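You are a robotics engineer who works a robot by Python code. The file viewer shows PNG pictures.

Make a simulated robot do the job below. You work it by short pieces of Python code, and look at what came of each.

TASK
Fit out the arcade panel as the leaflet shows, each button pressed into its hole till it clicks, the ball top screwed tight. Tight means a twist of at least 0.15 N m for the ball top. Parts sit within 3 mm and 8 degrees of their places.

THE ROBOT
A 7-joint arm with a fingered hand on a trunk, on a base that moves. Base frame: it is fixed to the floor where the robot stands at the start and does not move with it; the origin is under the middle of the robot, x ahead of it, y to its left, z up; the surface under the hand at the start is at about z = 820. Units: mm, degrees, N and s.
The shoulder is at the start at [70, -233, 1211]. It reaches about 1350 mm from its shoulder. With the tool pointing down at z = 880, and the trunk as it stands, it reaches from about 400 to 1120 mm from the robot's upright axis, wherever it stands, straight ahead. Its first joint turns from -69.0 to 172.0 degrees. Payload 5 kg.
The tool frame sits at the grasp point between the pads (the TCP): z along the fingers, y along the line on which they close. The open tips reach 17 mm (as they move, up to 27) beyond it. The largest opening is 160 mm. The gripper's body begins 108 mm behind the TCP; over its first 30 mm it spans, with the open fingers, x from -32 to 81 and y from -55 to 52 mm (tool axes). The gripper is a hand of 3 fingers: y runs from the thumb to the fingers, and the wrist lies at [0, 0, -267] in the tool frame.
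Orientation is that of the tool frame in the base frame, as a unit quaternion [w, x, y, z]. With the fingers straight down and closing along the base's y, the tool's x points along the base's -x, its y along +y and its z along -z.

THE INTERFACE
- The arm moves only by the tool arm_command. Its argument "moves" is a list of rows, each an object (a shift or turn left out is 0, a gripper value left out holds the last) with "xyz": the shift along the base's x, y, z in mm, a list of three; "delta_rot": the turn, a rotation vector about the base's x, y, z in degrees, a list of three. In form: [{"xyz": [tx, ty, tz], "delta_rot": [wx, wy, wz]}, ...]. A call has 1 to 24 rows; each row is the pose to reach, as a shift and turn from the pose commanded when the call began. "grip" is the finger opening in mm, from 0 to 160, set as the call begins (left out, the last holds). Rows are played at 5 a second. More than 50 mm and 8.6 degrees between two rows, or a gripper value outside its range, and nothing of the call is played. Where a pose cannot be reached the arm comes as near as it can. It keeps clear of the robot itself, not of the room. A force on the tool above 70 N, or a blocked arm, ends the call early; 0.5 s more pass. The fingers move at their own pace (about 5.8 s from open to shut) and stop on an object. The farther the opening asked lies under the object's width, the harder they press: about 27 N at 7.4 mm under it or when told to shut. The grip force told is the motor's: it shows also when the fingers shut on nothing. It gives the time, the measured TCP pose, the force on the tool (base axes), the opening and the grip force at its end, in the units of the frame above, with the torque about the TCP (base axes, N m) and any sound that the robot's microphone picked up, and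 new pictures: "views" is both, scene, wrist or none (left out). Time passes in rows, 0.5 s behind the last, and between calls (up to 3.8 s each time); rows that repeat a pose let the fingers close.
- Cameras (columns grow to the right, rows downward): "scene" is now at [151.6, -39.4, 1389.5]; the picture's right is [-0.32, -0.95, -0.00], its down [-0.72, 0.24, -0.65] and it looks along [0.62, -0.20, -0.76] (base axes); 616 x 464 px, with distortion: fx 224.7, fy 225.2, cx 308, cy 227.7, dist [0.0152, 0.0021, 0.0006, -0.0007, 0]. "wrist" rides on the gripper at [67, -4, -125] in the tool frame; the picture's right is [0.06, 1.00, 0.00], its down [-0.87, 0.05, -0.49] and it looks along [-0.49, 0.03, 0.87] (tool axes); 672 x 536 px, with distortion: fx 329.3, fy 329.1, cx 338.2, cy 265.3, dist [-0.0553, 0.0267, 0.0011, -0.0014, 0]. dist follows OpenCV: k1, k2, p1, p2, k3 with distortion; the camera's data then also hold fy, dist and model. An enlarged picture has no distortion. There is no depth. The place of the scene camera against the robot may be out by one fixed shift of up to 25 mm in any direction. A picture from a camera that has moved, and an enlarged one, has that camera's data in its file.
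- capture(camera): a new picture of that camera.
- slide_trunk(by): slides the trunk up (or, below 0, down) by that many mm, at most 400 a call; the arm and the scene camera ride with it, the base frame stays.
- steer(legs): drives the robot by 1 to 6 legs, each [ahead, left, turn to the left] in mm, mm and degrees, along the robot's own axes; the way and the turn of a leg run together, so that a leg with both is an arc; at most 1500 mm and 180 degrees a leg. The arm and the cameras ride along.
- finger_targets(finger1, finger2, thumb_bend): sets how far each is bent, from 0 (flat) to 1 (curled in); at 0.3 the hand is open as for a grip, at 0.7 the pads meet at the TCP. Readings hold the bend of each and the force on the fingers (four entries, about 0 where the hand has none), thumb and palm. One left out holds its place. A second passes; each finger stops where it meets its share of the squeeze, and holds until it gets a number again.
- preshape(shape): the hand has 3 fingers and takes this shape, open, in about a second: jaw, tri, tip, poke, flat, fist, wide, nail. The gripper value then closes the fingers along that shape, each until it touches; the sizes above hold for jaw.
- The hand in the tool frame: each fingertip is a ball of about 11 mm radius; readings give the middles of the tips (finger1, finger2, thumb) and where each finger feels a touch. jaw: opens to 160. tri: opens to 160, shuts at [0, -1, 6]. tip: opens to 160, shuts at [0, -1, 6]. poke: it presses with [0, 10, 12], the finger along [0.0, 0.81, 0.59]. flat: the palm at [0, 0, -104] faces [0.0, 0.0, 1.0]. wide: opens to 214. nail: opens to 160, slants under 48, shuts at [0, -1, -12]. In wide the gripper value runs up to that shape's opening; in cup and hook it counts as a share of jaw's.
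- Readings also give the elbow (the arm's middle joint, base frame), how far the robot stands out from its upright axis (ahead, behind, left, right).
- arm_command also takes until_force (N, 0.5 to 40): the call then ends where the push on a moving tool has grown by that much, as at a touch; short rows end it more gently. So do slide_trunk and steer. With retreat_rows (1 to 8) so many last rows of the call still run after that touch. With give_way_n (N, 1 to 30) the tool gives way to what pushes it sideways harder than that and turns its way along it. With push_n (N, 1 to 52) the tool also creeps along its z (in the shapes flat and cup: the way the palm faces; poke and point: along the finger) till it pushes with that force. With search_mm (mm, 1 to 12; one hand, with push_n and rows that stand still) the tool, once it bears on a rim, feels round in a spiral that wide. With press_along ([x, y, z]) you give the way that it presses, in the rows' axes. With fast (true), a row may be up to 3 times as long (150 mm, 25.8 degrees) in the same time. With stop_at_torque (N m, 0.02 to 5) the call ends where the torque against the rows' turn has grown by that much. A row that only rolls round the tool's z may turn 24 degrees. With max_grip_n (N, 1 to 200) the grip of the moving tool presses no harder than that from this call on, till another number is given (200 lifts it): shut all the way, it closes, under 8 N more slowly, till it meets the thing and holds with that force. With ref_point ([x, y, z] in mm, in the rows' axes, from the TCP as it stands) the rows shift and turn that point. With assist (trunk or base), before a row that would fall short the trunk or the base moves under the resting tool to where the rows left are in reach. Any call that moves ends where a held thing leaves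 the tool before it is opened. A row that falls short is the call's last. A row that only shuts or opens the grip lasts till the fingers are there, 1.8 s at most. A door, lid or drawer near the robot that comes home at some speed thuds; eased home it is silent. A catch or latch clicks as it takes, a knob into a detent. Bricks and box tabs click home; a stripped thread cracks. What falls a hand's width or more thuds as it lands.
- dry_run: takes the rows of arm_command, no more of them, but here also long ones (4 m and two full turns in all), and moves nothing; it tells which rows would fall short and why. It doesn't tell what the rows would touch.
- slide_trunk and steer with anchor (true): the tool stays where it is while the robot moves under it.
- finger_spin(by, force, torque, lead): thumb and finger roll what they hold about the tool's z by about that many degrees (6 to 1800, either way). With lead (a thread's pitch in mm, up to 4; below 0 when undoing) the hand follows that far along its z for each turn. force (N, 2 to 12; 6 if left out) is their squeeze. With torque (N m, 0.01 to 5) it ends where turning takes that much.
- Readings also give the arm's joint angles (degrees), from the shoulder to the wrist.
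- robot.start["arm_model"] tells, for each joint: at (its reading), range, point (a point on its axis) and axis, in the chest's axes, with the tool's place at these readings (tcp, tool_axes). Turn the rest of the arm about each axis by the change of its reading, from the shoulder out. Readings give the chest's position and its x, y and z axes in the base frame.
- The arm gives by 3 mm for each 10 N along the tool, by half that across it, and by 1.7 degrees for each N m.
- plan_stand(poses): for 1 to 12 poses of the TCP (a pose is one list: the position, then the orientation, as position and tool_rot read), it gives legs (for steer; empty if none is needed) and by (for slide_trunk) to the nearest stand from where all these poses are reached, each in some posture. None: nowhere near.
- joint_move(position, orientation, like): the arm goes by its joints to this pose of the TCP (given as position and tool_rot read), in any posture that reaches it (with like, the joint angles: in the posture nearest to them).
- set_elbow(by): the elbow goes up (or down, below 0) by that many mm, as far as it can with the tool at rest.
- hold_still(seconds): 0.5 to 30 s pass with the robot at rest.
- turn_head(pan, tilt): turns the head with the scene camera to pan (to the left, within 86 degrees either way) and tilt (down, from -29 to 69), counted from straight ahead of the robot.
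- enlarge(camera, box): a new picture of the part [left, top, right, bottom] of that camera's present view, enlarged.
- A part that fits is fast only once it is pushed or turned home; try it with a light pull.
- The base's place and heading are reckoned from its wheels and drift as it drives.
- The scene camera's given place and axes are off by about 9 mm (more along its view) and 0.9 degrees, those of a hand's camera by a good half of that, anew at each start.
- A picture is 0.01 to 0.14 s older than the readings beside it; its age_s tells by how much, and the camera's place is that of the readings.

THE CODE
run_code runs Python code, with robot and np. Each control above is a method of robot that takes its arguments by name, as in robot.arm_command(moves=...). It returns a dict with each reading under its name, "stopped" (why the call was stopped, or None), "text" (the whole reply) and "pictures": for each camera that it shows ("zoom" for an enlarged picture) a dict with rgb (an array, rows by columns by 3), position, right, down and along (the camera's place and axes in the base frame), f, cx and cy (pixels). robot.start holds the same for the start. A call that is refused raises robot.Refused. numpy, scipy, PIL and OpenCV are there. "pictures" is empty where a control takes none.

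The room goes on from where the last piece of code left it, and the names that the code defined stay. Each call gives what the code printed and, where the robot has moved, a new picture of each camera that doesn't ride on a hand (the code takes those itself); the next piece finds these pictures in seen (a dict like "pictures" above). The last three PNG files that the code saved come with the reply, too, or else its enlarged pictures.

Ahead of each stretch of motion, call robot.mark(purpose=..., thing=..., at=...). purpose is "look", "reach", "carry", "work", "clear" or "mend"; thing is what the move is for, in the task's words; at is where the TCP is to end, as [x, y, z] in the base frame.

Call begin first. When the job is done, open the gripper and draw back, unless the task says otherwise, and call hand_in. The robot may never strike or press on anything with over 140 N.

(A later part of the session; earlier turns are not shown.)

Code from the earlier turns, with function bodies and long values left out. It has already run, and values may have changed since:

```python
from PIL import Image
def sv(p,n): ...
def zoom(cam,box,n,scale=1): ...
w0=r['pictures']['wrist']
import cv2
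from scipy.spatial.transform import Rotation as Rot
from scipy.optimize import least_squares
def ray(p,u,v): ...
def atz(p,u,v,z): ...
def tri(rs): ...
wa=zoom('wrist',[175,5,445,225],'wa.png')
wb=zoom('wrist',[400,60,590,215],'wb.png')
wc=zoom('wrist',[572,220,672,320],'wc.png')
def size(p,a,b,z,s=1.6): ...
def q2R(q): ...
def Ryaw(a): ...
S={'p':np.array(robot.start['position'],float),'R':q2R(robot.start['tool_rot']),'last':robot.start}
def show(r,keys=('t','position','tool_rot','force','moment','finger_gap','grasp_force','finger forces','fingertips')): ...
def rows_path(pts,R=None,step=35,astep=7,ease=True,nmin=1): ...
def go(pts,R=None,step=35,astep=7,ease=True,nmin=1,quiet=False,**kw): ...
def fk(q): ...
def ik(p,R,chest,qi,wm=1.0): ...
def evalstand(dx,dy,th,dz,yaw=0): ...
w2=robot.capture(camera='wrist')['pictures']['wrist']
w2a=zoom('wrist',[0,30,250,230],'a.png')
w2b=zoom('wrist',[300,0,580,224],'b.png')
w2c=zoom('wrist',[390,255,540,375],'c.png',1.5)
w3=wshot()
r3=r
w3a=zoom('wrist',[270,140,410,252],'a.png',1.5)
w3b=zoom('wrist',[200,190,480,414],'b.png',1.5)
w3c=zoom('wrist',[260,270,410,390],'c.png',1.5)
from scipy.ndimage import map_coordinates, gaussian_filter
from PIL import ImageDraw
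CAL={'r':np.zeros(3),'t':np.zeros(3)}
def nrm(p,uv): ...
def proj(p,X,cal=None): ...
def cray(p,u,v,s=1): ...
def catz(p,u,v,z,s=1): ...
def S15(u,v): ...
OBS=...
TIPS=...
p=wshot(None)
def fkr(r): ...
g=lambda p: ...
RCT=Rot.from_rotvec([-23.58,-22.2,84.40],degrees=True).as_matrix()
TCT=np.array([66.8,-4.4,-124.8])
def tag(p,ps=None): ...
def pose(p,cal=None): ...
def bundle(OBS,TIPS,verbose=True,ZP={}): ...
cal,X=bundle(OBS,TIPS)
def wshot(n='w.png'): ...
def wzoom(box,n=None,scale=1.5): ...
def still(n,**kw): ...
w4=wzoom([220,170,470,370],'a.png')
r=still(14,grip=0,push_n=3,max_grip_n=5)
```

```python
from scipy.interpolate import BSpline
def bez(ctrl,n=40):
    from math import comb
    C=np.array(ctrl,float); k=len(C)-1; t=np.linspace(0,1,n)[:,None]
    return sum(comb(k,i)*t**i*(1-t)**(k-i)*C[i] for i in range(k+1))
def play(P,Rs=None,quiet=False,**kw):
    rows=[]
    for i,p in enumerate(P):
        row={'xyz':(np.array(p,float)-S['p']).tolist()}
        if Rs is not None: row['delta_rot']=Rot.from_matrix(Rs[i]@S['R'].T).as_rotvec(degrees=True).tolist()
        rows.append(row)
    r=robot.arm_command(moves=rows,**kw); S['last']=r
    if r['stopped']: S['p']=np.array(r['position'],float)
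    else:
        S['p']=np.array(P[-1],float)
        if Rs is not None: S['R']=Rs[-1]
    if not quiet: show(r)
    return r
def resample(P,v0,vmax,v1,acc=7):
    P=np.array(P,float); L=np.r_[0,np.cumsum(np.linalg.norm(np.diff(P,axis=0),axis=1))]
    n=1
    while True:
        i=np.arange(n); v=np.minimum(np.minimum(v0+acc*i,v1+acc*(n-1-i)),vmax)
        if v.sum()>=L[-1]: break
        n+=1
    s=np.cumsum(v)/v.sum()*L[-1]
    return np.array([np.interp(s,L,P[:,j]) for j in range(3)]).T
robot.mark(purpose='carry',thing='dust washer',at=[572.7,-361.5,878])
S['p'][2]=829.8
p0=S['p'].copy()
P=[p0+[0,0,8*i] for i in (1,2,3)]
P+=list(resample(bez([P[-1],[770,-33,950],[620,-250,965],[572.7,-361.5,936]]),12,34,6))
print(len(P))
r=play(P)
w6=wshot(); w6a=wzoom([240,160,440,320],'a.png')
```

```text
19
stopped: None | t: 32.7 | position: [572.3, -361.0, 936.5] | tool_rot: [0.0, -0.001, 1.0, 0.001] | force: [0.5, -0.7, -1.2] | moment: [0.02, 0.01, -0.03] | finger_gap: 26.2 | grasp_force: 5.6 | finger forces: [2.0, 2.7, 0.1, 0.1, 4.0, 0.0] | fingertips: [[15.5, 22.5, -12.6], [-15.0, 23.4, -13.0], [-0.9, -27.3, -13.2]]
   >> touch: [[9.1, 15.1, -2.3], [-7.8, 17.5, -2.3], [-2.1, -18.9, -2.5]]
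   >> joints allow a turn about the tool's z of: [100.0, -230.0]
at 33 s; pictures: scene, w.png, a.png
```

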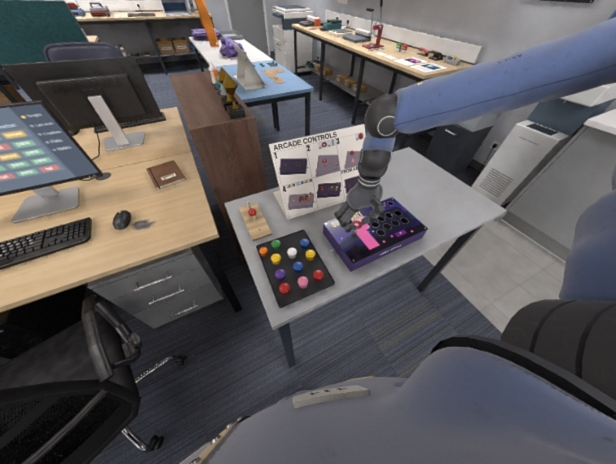

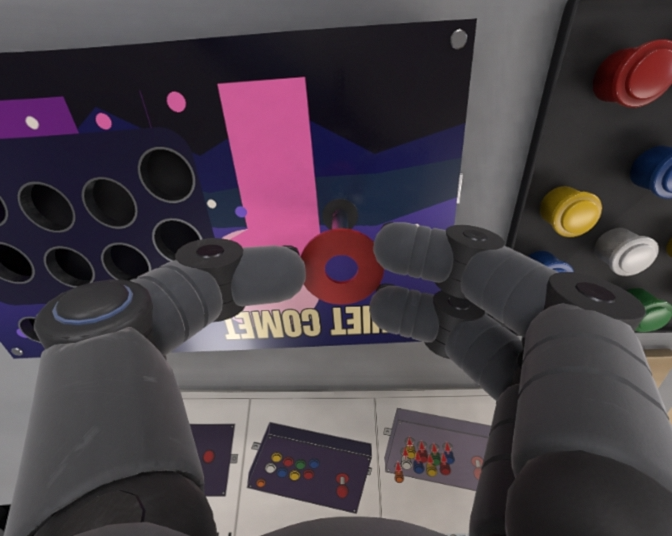

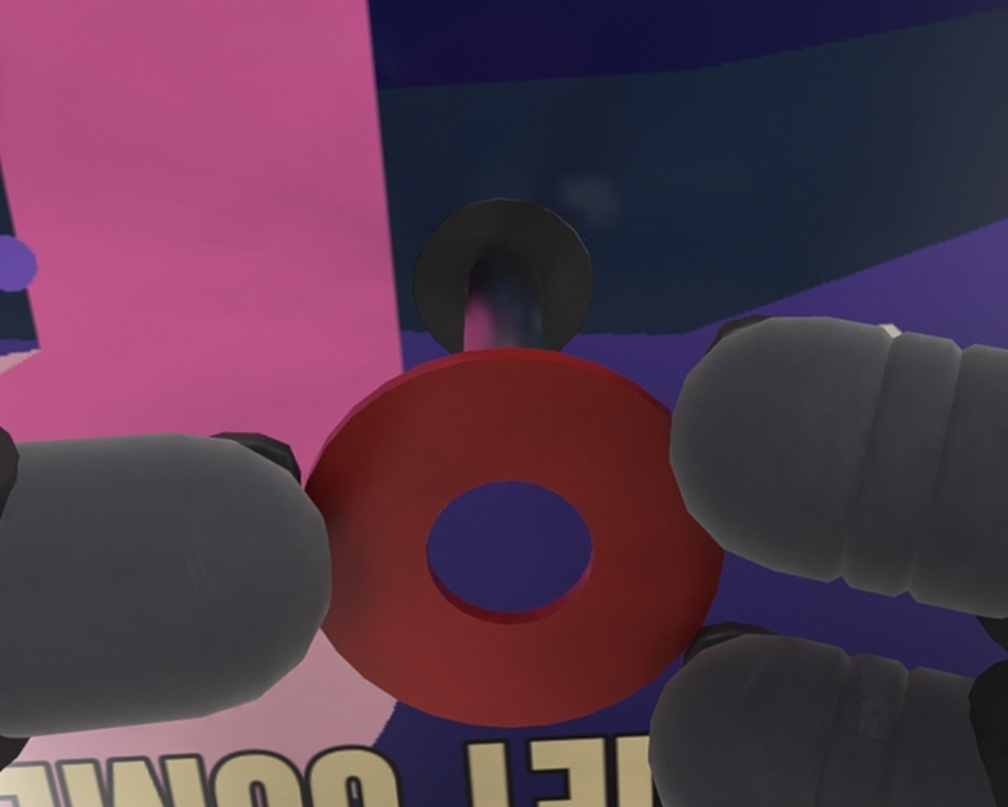

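```python
def fitcirc(p,c,rad,angs=None,w=2.0,fixr=False,draw=None,it=3,pol=None,thr=2):
    im=gaussian_filter(p['rgb'].astype(float),(0.8,0.8,0)); c=np.array(c,float); r0=rad
    angs=np.arange(0,360,5) if angs is None else np.array(angs)
    o,Rc=pose(p)
    for k in range(it):
        E=[];UV=[]
        for a in np.radians(angs):
            t=np.linspace(-w,w,81); Xs=c+np.outer(rad+t,[np.cos(a),np.sin(a),0]); uv=proj(p,Xs)
            if uv.min()<1 or uv[:,0].max()>im.shape[1]-2 or uv[:,1].max()>im.shape[0]-2: continue
            v=np.stack([map_coordinates(im[...,j],[uv[:,1],uv[:,0]],order=1) for j in range(3)],1)
            px=np.linalg.norm(uv[1]-uv[0]); v=gaussian_filter(v,(max(0.5/px,.5),0),mode='nearest'); d=np.gradient(v,axis=0)/px
            gm=np.linalg.norm(d,axis=1) if pol is None else pol*d.sum(1)
            i=gm.argmax()
            if gm[i]>thr and 0<i<80: E.append(Xs[i,:2]); UV.append(uv[i])
        E=np.array(E)
        s=least_squares(lambda x: np.linalg.norm(E-x[:2],axis=1)-(r0 if fixr else x[2]),[c[0],c[1],rad],loss='cauchy',f_scale=0.15)
        c[:2]=s.x[:2]; rad=r0 if fixr else s.x[2]; w=max(w*0.55,0.6)
    if draw is not None:
        for u,v in UV: draw.ellipse([u*1.5-1,v*1.5-1,u*1.5+1,v*1.5+1],fill=(0,255,255))
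        u,v=proj(p,c)[0]*1.5; draw.line([u-5,v,u+5,v],fill=(0,255,0)); draw.line([u,v-5,u,v+5],fill=(0,255,0))
    return c,round(float(rad),2),round(float(np.median(np.abs(s.fun))),3),len(E)
def canvas(p):
    im=Image.fromarray(p['rgb']); im=im.resize((int(im.width*1.5),int(im.height*1.5)),Image.LANCZOS); return im,ImageDraw.Draw(im)
w6b=wzoom([0,70,270,286],'b.png')
w6c=wzoom([500,20,672,290],'c.png')
im,dr=canvas(w6a)
zw=w6a['TP'][2]+3.5
print(w6a['TP'])
print('disc',fitcirc(w6a,catz(w6a,503,285,878,1.5),11,np.arange(50,311,5),draw=dr,w=1.5))
print('hole',fitcirc(w6a,catz(w6a,510,553,zw,1.5),7.3,np.arange(90,271,5),draw=dr,w=1))
print('outer',fitcirc(w6a,catz(w6a,510,553,zw,1.5),19,np.arange(-55,56,5),draw=dr,w=1))
im.save('a.png')
```

```text
[ 572.7  -361.32  936.46]
disc (array([ 573.22, -362.42,  878.  ]), 10.95, 0.072, 53)
hole (array([ 574.5 , -362.13,  939.96]), 7.34, 0.029, 37)
outer (array([ 574.5 , -362.  ,  939.96]), 18.81, 0.016, 23)
at 33 s; pictures: b.png, c.png, a.png
```

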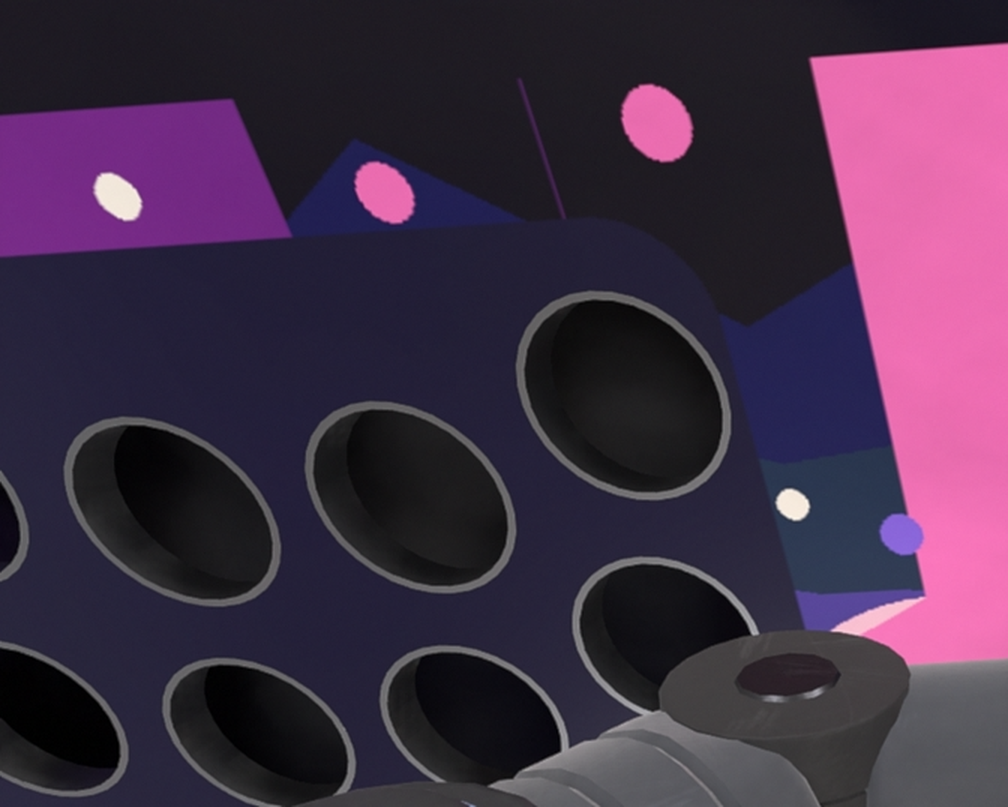

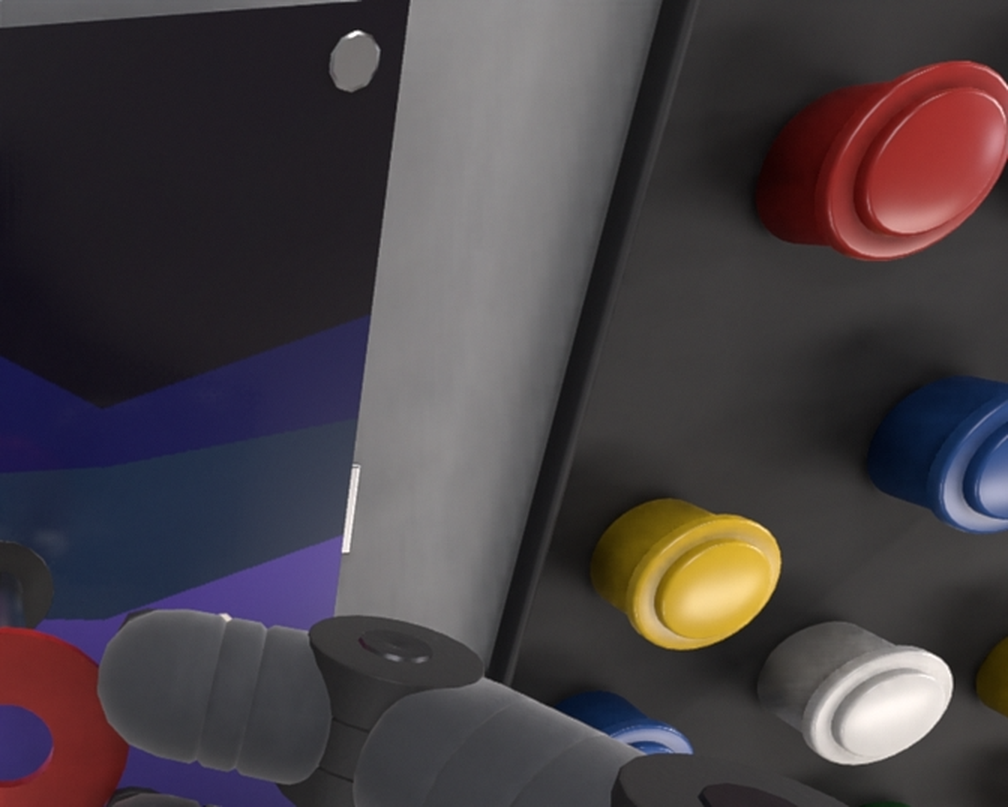

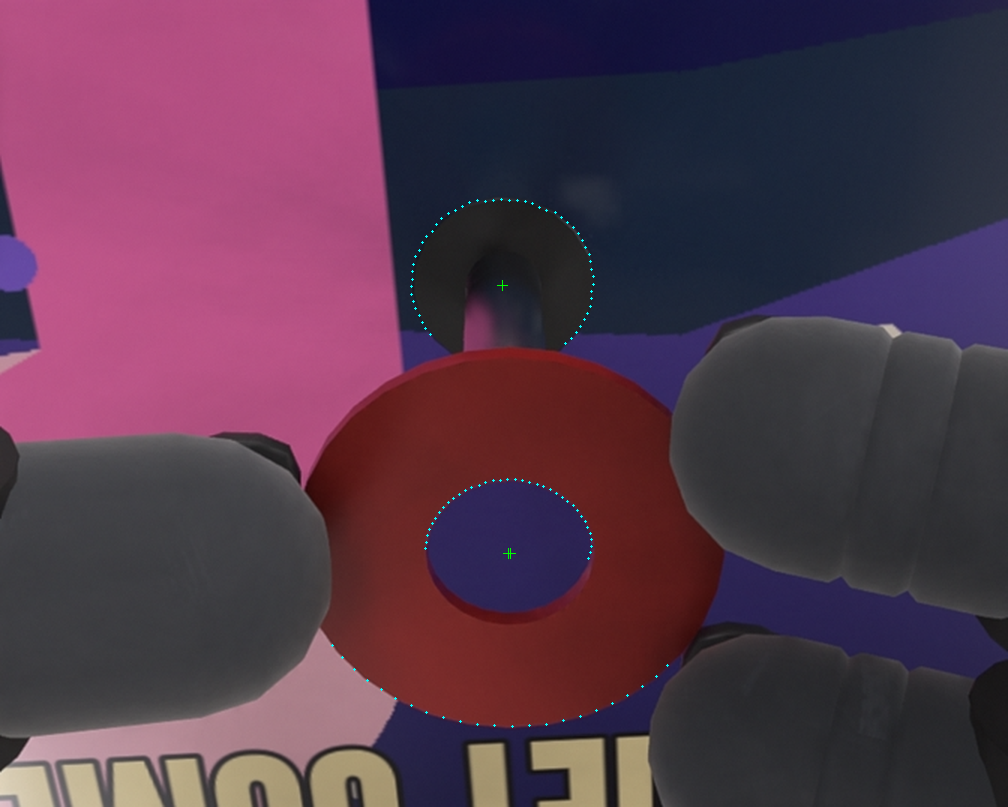

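```python
OBS+=[('dot2',6,w6b,S15(792.5,504)),('dot3',6,w6b,S15(901.5,534)),('dot5',6,w6b,S15(657,123)),('dot5',0,wa,(539,62.5)),('dot6',6,w6b,S15(385,192.5)),('dot6',0,wa,(427.5,92)),('dot7',6,w6b,S15(118,196)),('dot7',0,wa,(325,94)),
('disc',6,w6a,S15(503,285.5)),('disc',0,wb,(265,168.5)),('peg',4,w4,S15(417,229)),('ped',4,w4,S15(453,757)),('washer',4,w4,S15(497,379))]
cal,X=bundle(OBS,TIPS,ZP={'washer':834}); CAL.update(cal)
d=fitcirc(w6a,catz(w6a,503,285,878,1.5),11,np.arange(50,311,5),w=1.5)[0]; h=fitcirc(w6a,catz(w6a,510,553,zw,1.5),7.3,np.arange(90,271,5),w=1)[0]
sh=(d-h)[:2]; print(sh)
assert np.abs(sh).max()<2.5
xy=S['p'][:2]+sh
r=play([[*xy,z] for z in (931,926,921,915,908,900,892,885,881)],until_force=3)
w7a=wzoom([240,160,440,320],'a.png')
```

```text
cal [-0.21  0.12 -0.59 -2.29 -2.24 -6.17 10.46 12.04] sd [0.18 0.11 0.13 0.56 0.45 1.1  0.38 0.48]
[[-0.03  0.02 -0.05 -0.12 -0.15 -0.12]
 [ 0.03 -0.    0.06  0.19  0.24 -0.12]
 [ 0.01 -0.02  0.03  0.57  0.24 -0.4 ]
 [-0.01 -0.02 -0.   -0.52 -0.27  0.61]
 [-0.01  0.01 -0.   -0.12 -0.06  0.11]]
[-0.07 -0.08  1.06 -0.2  -0.48  0.62 -0.15  0.39  0.66  0.27 -0.03  0.6  -1.55 -0.85  0.68 -0.99  0.02  0.25 -0.01 -0.12 -0.01  0.06  0.   -0.03
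 -0.    0.11  0.   -0.1   0.01 -0.27 -0.    0.24 -0.17 -0.41 -0.1   0.2   0.01 -0.17  0.15 -0.02 -0.   -0.01  0.    0.01  0.   -0.03 -0.    0.03
  0.   -0.07 -0.    0.07  0.17  0.12 -0.11  0.12 -0.06 -0.19  0.11  0.33 -0.03 -0.09  0.05  0.15  0.02  0.06 -0.03 -0.1  -0.01 -0.01  0.02  0.02
 -0.15 -0.64  0.04  1.07  0.02 -0.36]
[-0.02  0.13 -0.01  0.18  0.44  0.02 -0.37  0.21  0.37  0.2  -0.2  -0.28 -0.46  0.07  0.08  0.18 -0.24  0.23  0.03 -0.02 -0.36]
ball [843.94 -33.15 846.81]
disc [ 572.94 -362.71  878.96]
dot [ 577.31 -315.    878.14]
dot2 [ 570.99 -439.74  878.2 ]
dot3 [ 574.79 -422.35  878.38]
dot4 [ 688.81 -559.68  878.48]
dot5 [ 516.19 -452.17  878.21]
dot6 [ 528.19 -492.78  878.24]
dot7 [ 531.57 -531.43  878.12]
f2 [ 617.44 -501.89  877.99]
n1 [ 555.53 -463.87  878.05]
ped [817.49 -34.9  846.67]
peg [751.08 -43.   839.12]
shaft [ 573.14 -362.55  920.23]
slv [884.66 -26.5  864.61]
washer [771.03 -33.09 833.85]
[-1.08 -0.43]
stopped: None | t: 35.4 | position: [570.8, -361.5, 880.5] | tool_rot: [-0.001, -0.001, 1.0, 0.0] | force: [0.7, 0.5, -0.7] | moment: [0.03, 0.02, 0.02] | finger_gap: 25.6 | grasp_force: 4.6 | finger forces: [1.2, 3.2, 0.0, 0.0, 3.7, 0.1] | fingertips: [[15.5, 22.5, -12.6], [-15.5, 23.7, -10.4], [-0.9, -27.3, -13.2]]
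   >> touch: [[9.3, 15.1, -2.3], [-9.5, 17.1, -1.0], [-2.4, -19.3, -2.0]]
   >> joints allow a turn about the tool's z of: [110.0, -230.0]
at 35 s; pictures: scene, a.png
```

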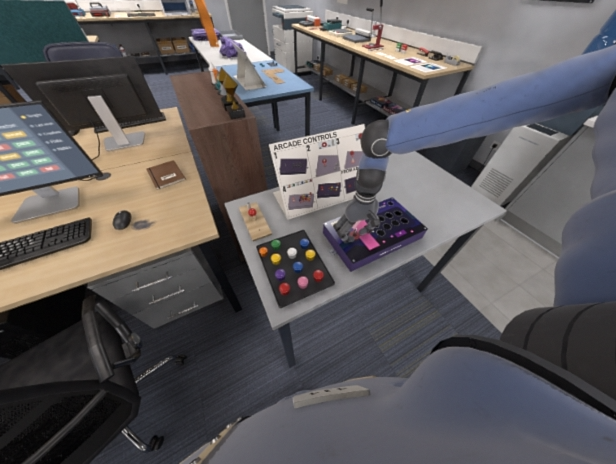

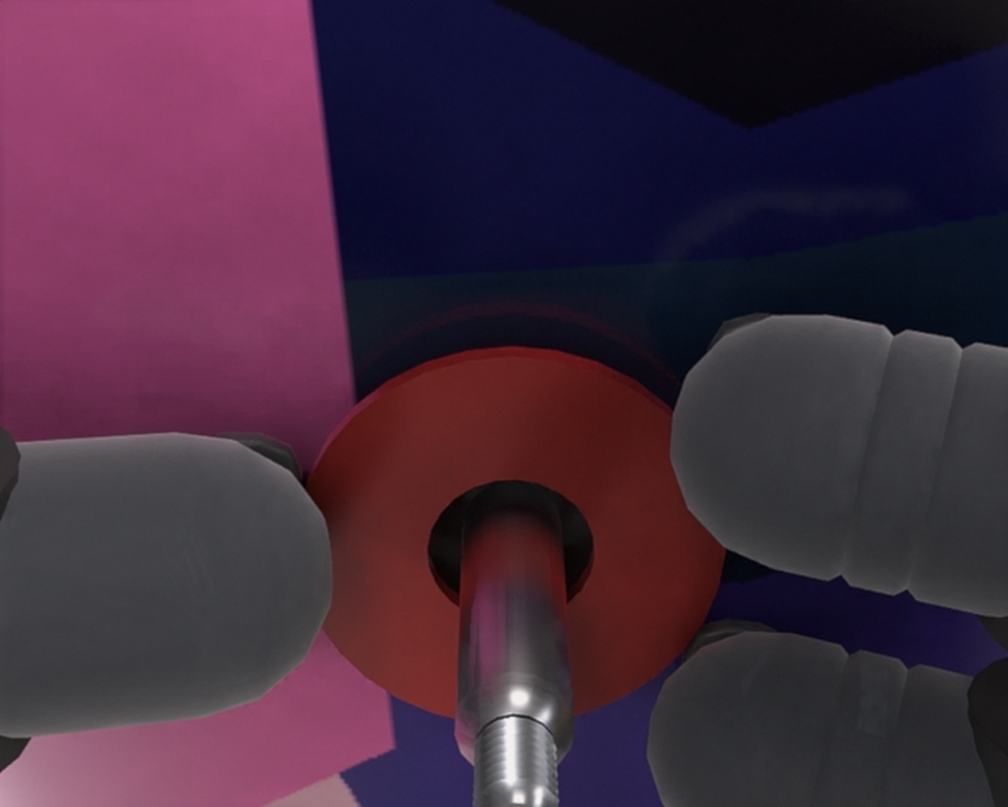

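```python
pc=catz(w7a,396,749,878.2,1.5); off=(catz(wb,265,168.5,878.2)-catz(wb,210,264,878.2)+catz(w2a,492.5,194.5,878.2)-catz(w2a,476,278,878.2))/2
h=fitcirc(w7a,catz(w7a,511,553,w7a['TP'][2]+3.5,1.5),7.3,np.arange(90,271,5),w=1)
print(pc+off,h)
r=play([[*xy,z] for z in (879.5,878.3,877.3,876.7)],until_force=2)
w8a=wzoom([285,215,397,305],'a.png')
w8b=wzoom([260,230,420,390],'b.png')
```

```text
[ 573.05 -362.25  878.2 ] (array([ 573.17, -362.56,  884.01]), 7.36, 0.016, 37)
stopped: stopped in row 4: the force on the tool changed by as much as was asked; the commanded pose now lies on the row's line, as far along as the tool got | t: 37.0 | position: [569.8, -362.8, 877.2] | tool_rot: [-0.001, -0.001, 1.0, 0.0] | force: [0.4, 0.0, -0.2] | moment: [0.03, -0.01, 0.01] | finger_gap: 25.6 | grasp_force: 5.1 | finger forces: [1.1, 4.0, 0.1, 0.0, 3.9, 0.0] | fingertips: [[15.5, 22.5, -12.6], [-15.5, 24.1, -12.3], [-0.9, -27.3, -13.2]]
   >> touch: [[9.3, 14.7, -2.2], [-10.5, 17.1, -1.1], [-3.1, -19.7, -1.5]]
   >> joints allow a turn about the tool's z of: [110.0, -230.0]
   >> stopped in row 4: the force on the tool changed by as much as was asked; the commanded pose now lies on the row's line, as far along as the tool got
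at 37 s; pictures: scene, a.png, b.png
```

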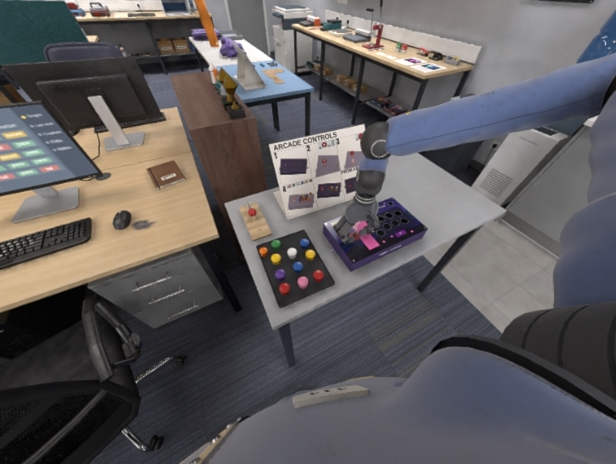

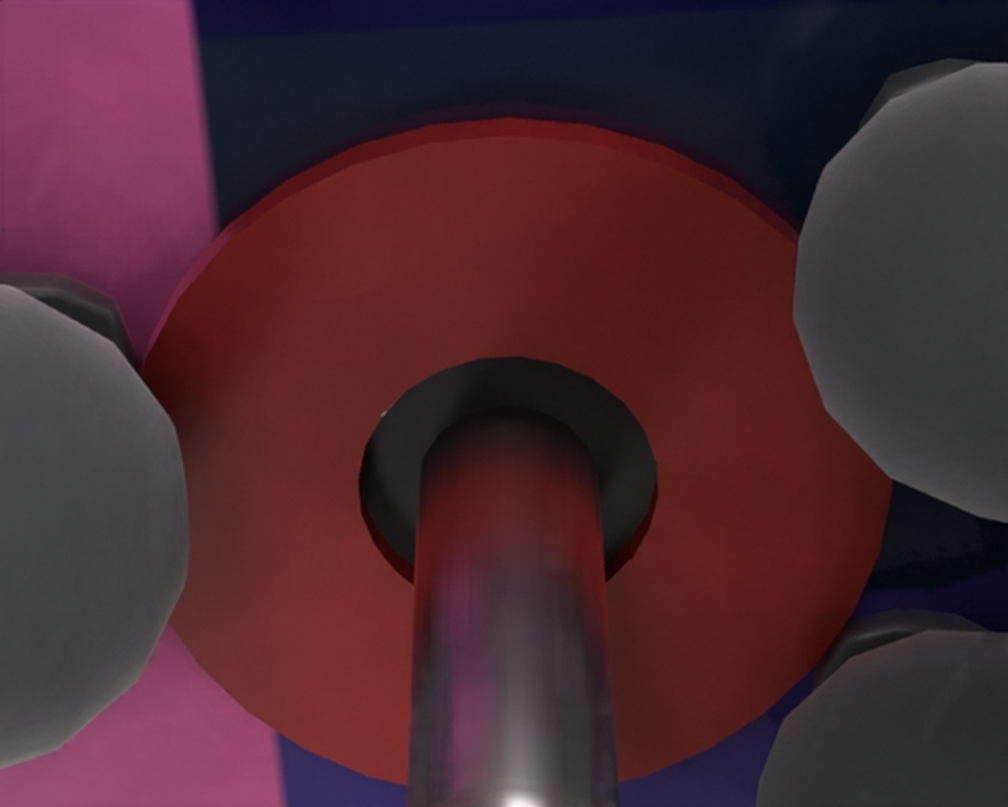

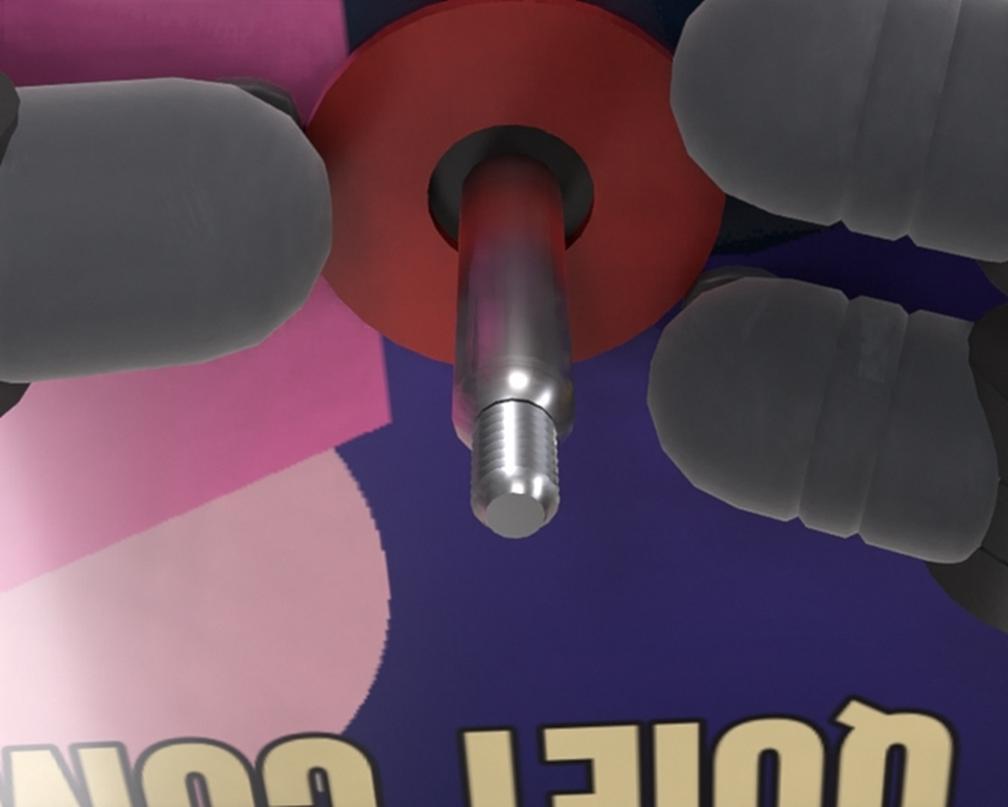

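```python
S['p'][:2]=xy
for z in (w8a,w8b): tag(z)
print(w8a['TP'])
im,dr=canvas(w8a)
print(fitcirc(w8a,catz(w8a,508,487,880.3,1.5),7.3,np.arange(90,271,5),w=1,draw=dr))
print(fitcirc(w8a,catz(w8a,508,484,878.4,1.5),4.45,np.arange(110,251,5),w=.7,draw=dr,thr=.5,fixr=True))
print(catz(w8b,515,515,920.2,1.5))
im.save('a.png')
```

```text
[ 570.92 -361.99  876.87]
(array([ 572.71, -362.71,  880.3 ]), 7.4, 0.015, 37)
(array([ 573.5 , -362.66,  878.4 ]), 4.45, 0.029, 29)
[ 574.2  -362.56  920.2 ]
at 37 s; pictures: a.png
```

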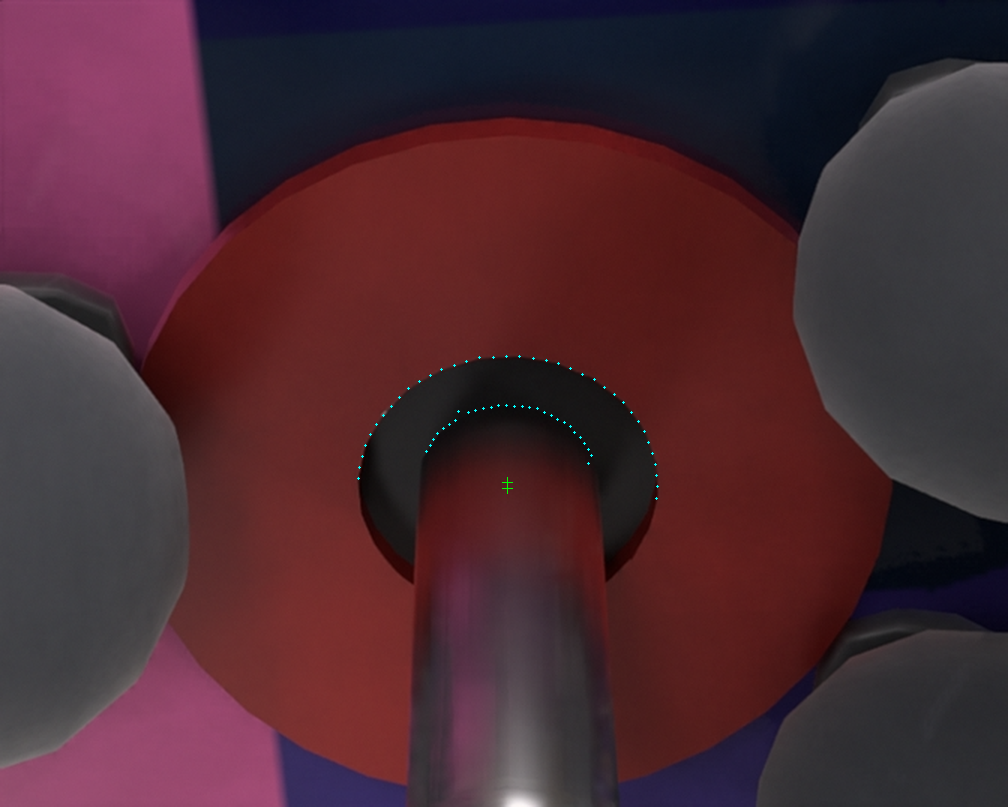

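```python
r=play([S['p']+[0.6,0,0]],quiet=True)
robot.mark(purpose='clear',thing='dust washer',at=[572,-362,935])
r=play([S['p']],grip=36)
w9=wzoom([285,215,397,305],'a.png')
print(fitcirc(w9,catz(w9,508,487,880.3,1.5),7.3,np.arange(90,271,5),w=1))
print(fitcirc(w9,catz(w9,508,478,878.4,1.5),4.45,np.arange(110,251,5),w=.7,thr=.5,fixr=True))
p0=S['p'].copy()
robot.mark(purpose='reach',thing='shaft sleeve',at=[884.5,-26,871])
P=[p0+[0,0,z] for z in (6,18,36,58)]
P+=list(resample(bez([P[-1],[572,-362,1000],[660,-40,980],[760,-5,950],[884,-26,950],[884.5,-26,900]]),26,38,6))
print(len(P)); print(np.array(P).round())
r=play(P)
w10=wshot(); w10a=wzoom([240,110,460,286],'b.png')
```

```text
stopped: None | t: 38.8 | position: [571.8, -361.7, 877.0] | tool_rot: [-0.001, -0.001, 1.0, 0.0] | force: [0.0, -0.2, -0.2] | moment: [0.01, 0.02, 0.0] | finger_gap: 35.6 | grasp_force: 0.1 | finger forces: [0.0, 0.0, 0.0, 0.1, 0.0, 0.0] | fingertips: [[15.5, 29.1, -12.2], [-14.1, 27.9, -10.6], [0.1, -30.2, -13.2]]
   >> mean force: [0.15, 0.14, 0.27]
   >> joints allow a turn about the tool's z of: [110.0, -230.0]
(array([ 573.52, -363.21,  880.3 ]), 7.4, 0.016, 37)
(array([ 573.95, -362.32,  878.4 ]), 4.45, 0.151, 29)
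21
[[ 572. -362.  883.]
 [ 572. -362.  895.]
 [ 572. -362.  913.]
 [ 572. -362.  935.]
 [ 577. -347.  954.]
 [ 586. -318.  965.]
 [ 599. -283.  971.]
 [ 613. -249.  974.]
 [ 629. -215.  975.]
 [ 646. -181.  974.]
 [ 666. -149.  972.]
 [ 688. -119.  970.]
 [ 712.  -91.  966.]
 [ 740.  -66.  961.]
 [ 771.  -46.  955.]
 [ 805.  -32.  947.]
 [ 837.  -26.  938.]
 [ 861.  -24.  928.]
 [ 877.  -25.  917.]
 [ 884.  -26.  906.]
 [ 884.  -26.  900.]]
stopped: None | t: 43.4 | position: [883.3, -26.1, 900.6] | tool_rot: [-0.001, -0.001, 1.0, 0.0] | force: [0.1, -0.6, -0.8] | moment: [-0.01, 0.01, 0.02] | finger_gap: 35.9 | grasp_force: 0.1 | finger forces: [0.0, 0.0, 0.0, 0.0, 0.0, 0.1] | fingertips: [[15.5, 29.1, -12.2], [-14.9, 28.8, -10.6], [0.1, -30.2, -13.2]]
   >> joints allow a turn about the tool's z of: [110.0, -250.0]
at 43 s; pictures: scene, a.png, w.png, b.png
```

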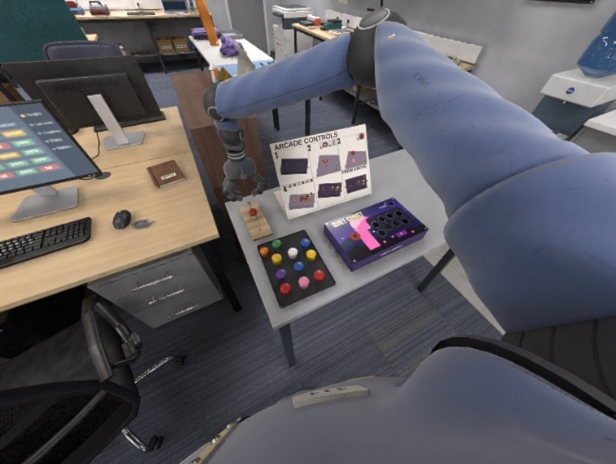

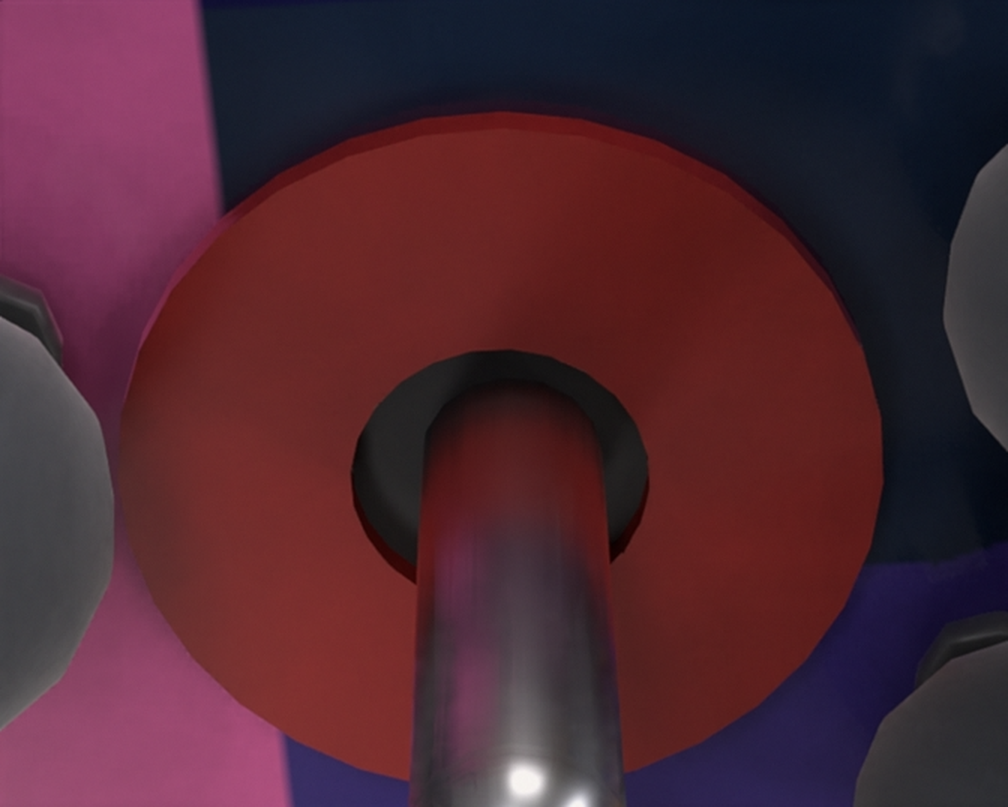

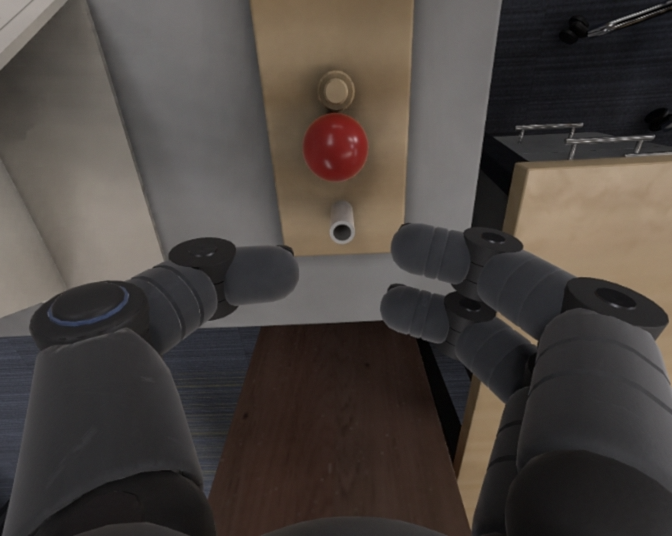

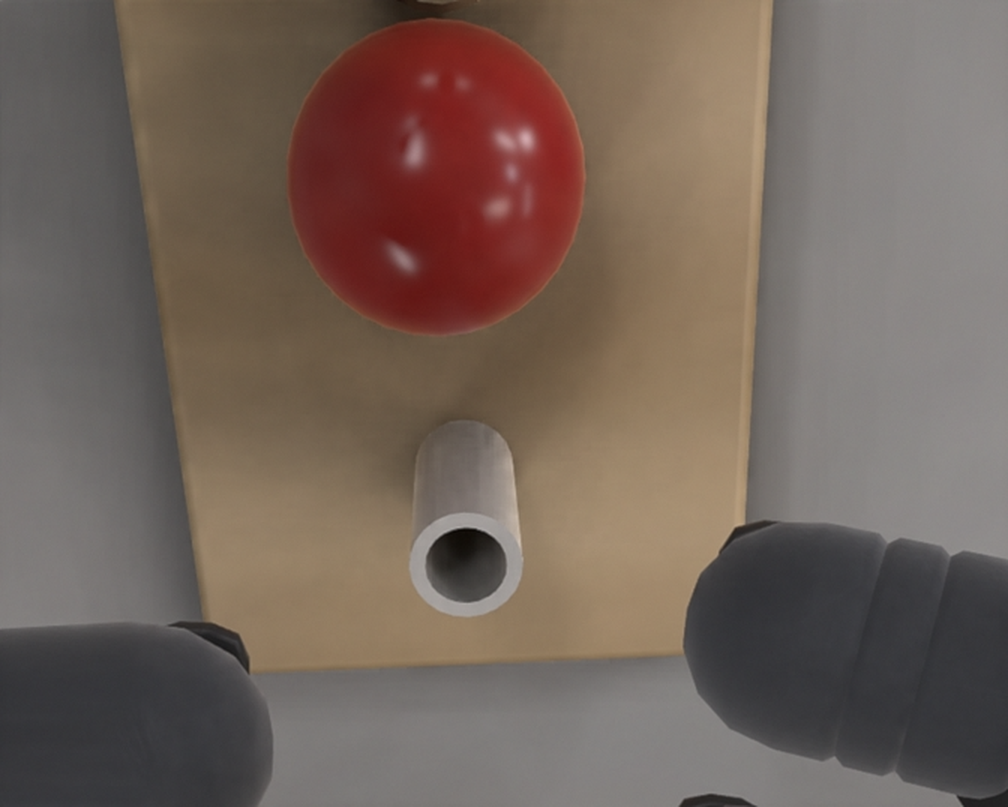

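```python
OBS+=[('slv',10,w10a,S15(466.5,565)),('ball',10,w10a,S15(436.5,178.5)),('shaft',8,w8b,S15(515,515)),('disc',8,w8a,S15(507.5,483))]
cal,X=bundle(OBS,TIPS,ZP={'washer':834,'dot3':878.3},verbose=False); CAL.update(cal); print(CAL)
for k in ('slv','ball','shaft','disc','ped'): print(k,X[k])
zs_=X['slv'][2]
print(fitcirc(w10a,catz(w10a,466,565,zs_,1.5),6.6,w=.8,angs=np.arange(-90,91,5)))
print(fitcirc(w10a,catz(w10a,466,565,zs_,1.5),4.8,w=.8))
print(fitcirc(w10a,catz(w10a,465,467,832,1.5),6.6,w=.8,angs=np.arange(100,261,5),thr=1))
print(catz(w10a,436.5,178.5,X['ball'][2],1.5), w10a['TP'])
```

```text
{'r': array([-0.25,  0.12, -0.63]), 't': array([-2.28, -2.33, -6.03])}
slv [885.38 -26.27 864.19]
ball [844.12 -33.05 846.82]
shaft [ 573.43 -362.58  920.57]
disc [ 573.21 -362.65  878.5 ]
ped [817.73 -34.81 846.59]
(array([885.59, -26.3 , 864.19]), 6.86, 0.014, 37)
(array([885.61, -26.29, 864.19]), 4.91, 0.015, 72)
(array([884.86, -26.43, 832.  ]), 6.82, 0.015, 33)
[844.26 -32.97 846.82] [884.27 -26.01 899.91]
at 43 s; pictures: none, as the robot has not moved
```

```python
robot.mark(purpose='reach',thing='shaft sleeve',at=[885.3,-30,844])
r=play([[885,-28,890],[885.3,-30,875],[885.3,-30,860],[885.3,-30,849],[885.3,-30,844]],grip=18)
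w11=wzoom([240,170,440,330],'a.png')
```

```text
stopped: None | t: 44.7 | position: [884.7, -28.8, 844.8] | tool_rot: [-0.001, -0.001, 1.0, 0.0] | force: [-0.5, -0.5, -0.9] | moment: [0.01, 0.03, -0.02] | finger_gap: 18.6 | grasp_force: 0.1 | finger forces: [0.0, 0.1, 0.0, 0.0, 0.0, 0.0] | fingertips: [[15.6, 18.5, -12.2], [-15.0, 18.3, -12.1], [-0.1, -21.5, -13.0]]
   >> joints allow a turn about the tool's z of: [120.0, -250.0]
at 45 s; pictures: scene, a.png
```

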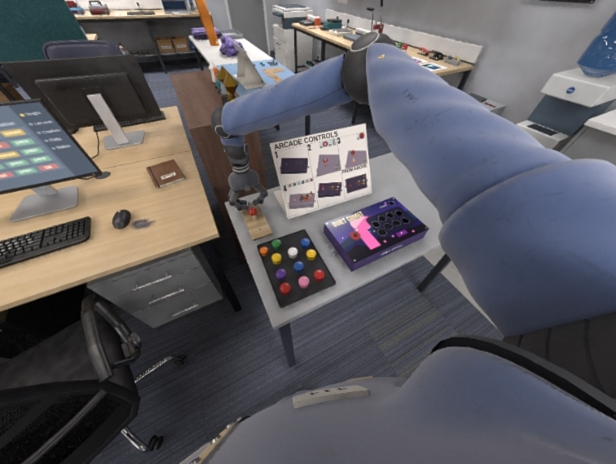

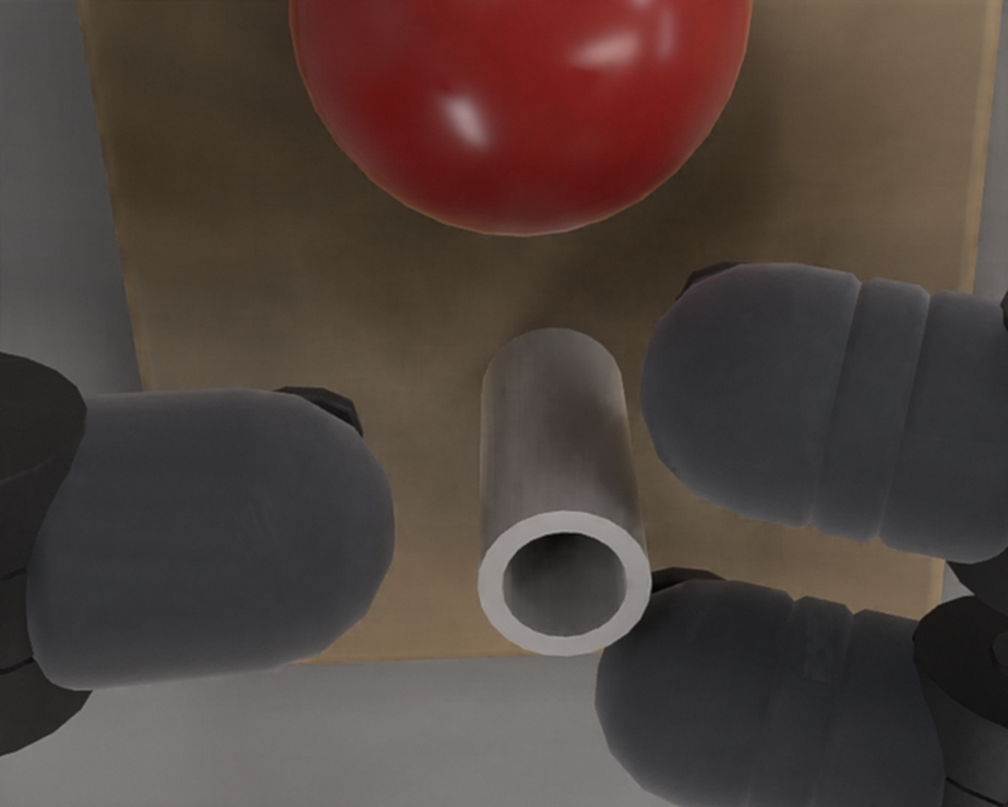

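```python
def intool(p,X): return p['TR'].T@(np.array(X)-p['TP'])
t11=fitcirc(w11,catz(w11,565,583,864.6,1.5),4.9,w=.8); b11=fitcirc(w11,catz(w11,552,392,832,1.5),6.85,w=.8,angs=np.arange(100,261,5),thr=1)
print(t11,b11,intool(w11,t11[0]),intool(w11,b11[0]))
r=play([S['p']]*8,grip=0,max_grip_n=5)
w12=wzoom([240,170,440,330],'a.png')
t12=fitcirc(w12,t11[0],4.9,w=1.5); b12=fitcirc(w12,b11[0],6.85,w=1.5,angs=np.arange(100,261,5),thr=1)
print(t12,b12,intool(w12,t12[0]),intool(w12,b12[0]))
```

```text
(array([884.5 , -26.38, 864.6 ]), 4.91, 0.015, 72) (array([883.76, -26.52, 832.  ]), 6.79, 0.013, 33) [  0.77   3.24 -20.24] [ 1.48  3.1  12.36]
stopped: None | t: 47.3 | position: [884.8, -28.7, 845.0] | tool_rot: [0.0, -0.001, 1.0, 0.0] | force: [0.6, 0.5, -0.1] | moment: [-0.01, -0.03, -0.02] | finger_gap: 1.0 | grasp_force: 4.9 | finger forces: [1.5, 1.4, 0.0, 0.1, 2.5, 0.0] | fingertips: [[14.5, 9.2, -11.8], [-14.8, 8.0, -13.0], [-0.3, -12.8, -14.7]]
   >> mean force: [0.0, 0.07, -0.07]
   >> touch: [[6.6, 6.3, -11.4], [-7.6, 6.0, -13.0], [0.1, -2.6, -13.8]]
   >> joints allow a turn about the tool's z of: [120.0, -250.0]
(array([885.89, -26.05, 864.6 ]), 5.84, 0.143, 64) (array([886.3 , -25.74, 832.  ]), 8.56, 0.039, 15) [ -0.6    3.55 -20.15] [-1.01  3.82 12.45]
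at 47 s; pictures: scene, a.png
```

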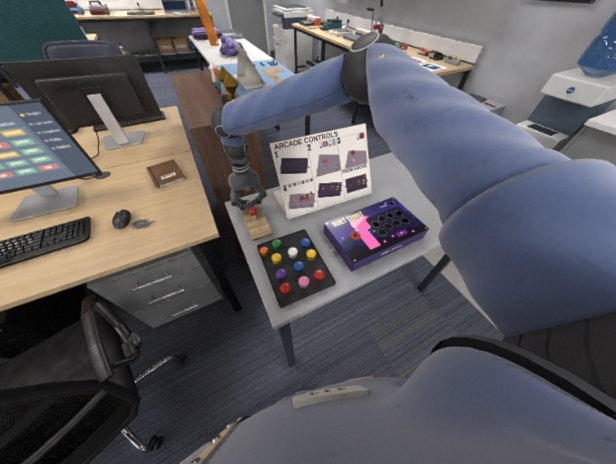

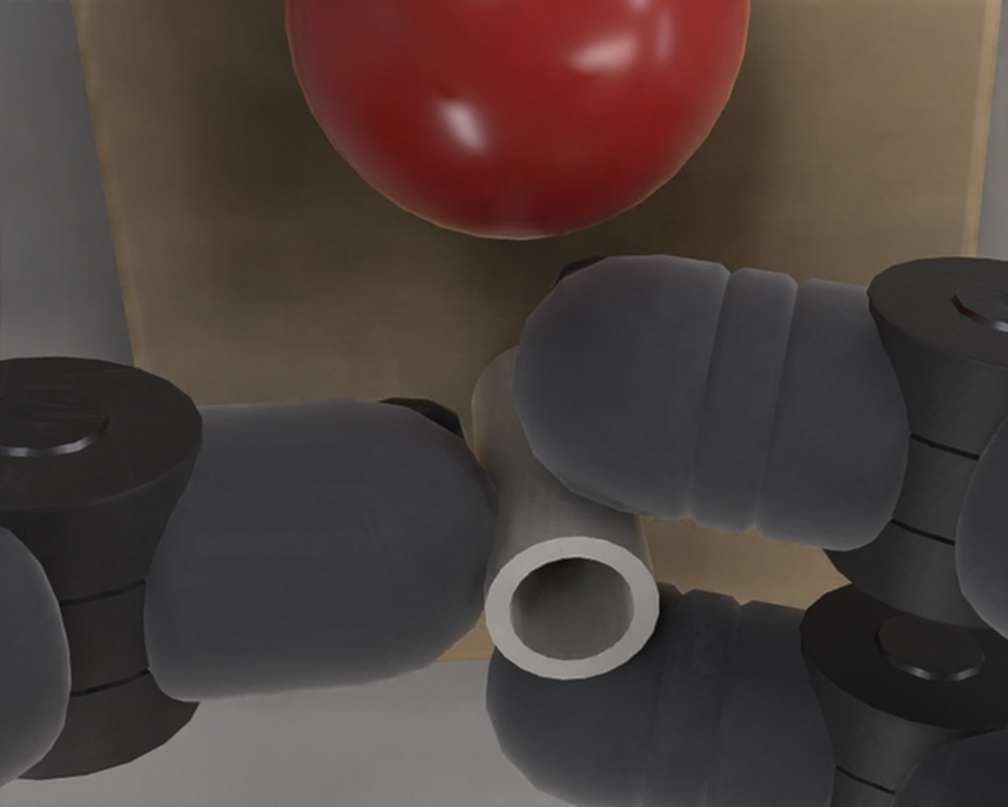

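```python
robot.mark(purpose='carry',thing='shaft sleeve',at=[573,-365.5,892])
p0=S['p'].copy()
P=[p0+[0,0,z] for z in (6,16,32)]
P+=list(resample(bez([P[-1],[885,-30,960],[760,-5,960],[660,-40,985],[573,-365.5,1005],[573,-365.5,942]]),22,36,6))
print(len(P))
r=play(P)
w13=wzoom([280,195,420,307],'a.png')
s13=zoom('scene',[338,208,388,246],'d.png',1.5)
```

```text
22
stopped: None | t: 52.0 | position: [571.2, -366.0, 942.5] | tool_rot: [0.0, -0.001, 1.0, 0.0] | force: [0.5, -0.1, 0.6] | moment: [-0.01, 0.0, -0.02] | finger_gap: 1.0 | grasp_force: 4.9 | finger forces: [1.4, 1.4, 0.0, 0.0, 2.5, 0.1] | fingertips: [[14.5, 9.2, -11.8], [-14.8, 8.0, -13.0], [-0.3, -12.8, -14.7]]
   >> touch: [[6.8, 6.2, -11.7], [-7.0, 5.6, -13.5], [-0.2, -3.1, -12.9]]
   >> joints allow a turn about the tool's z of: [110.0, -230.0]
at 52 s; pictures: scene, a.png, d.png
```

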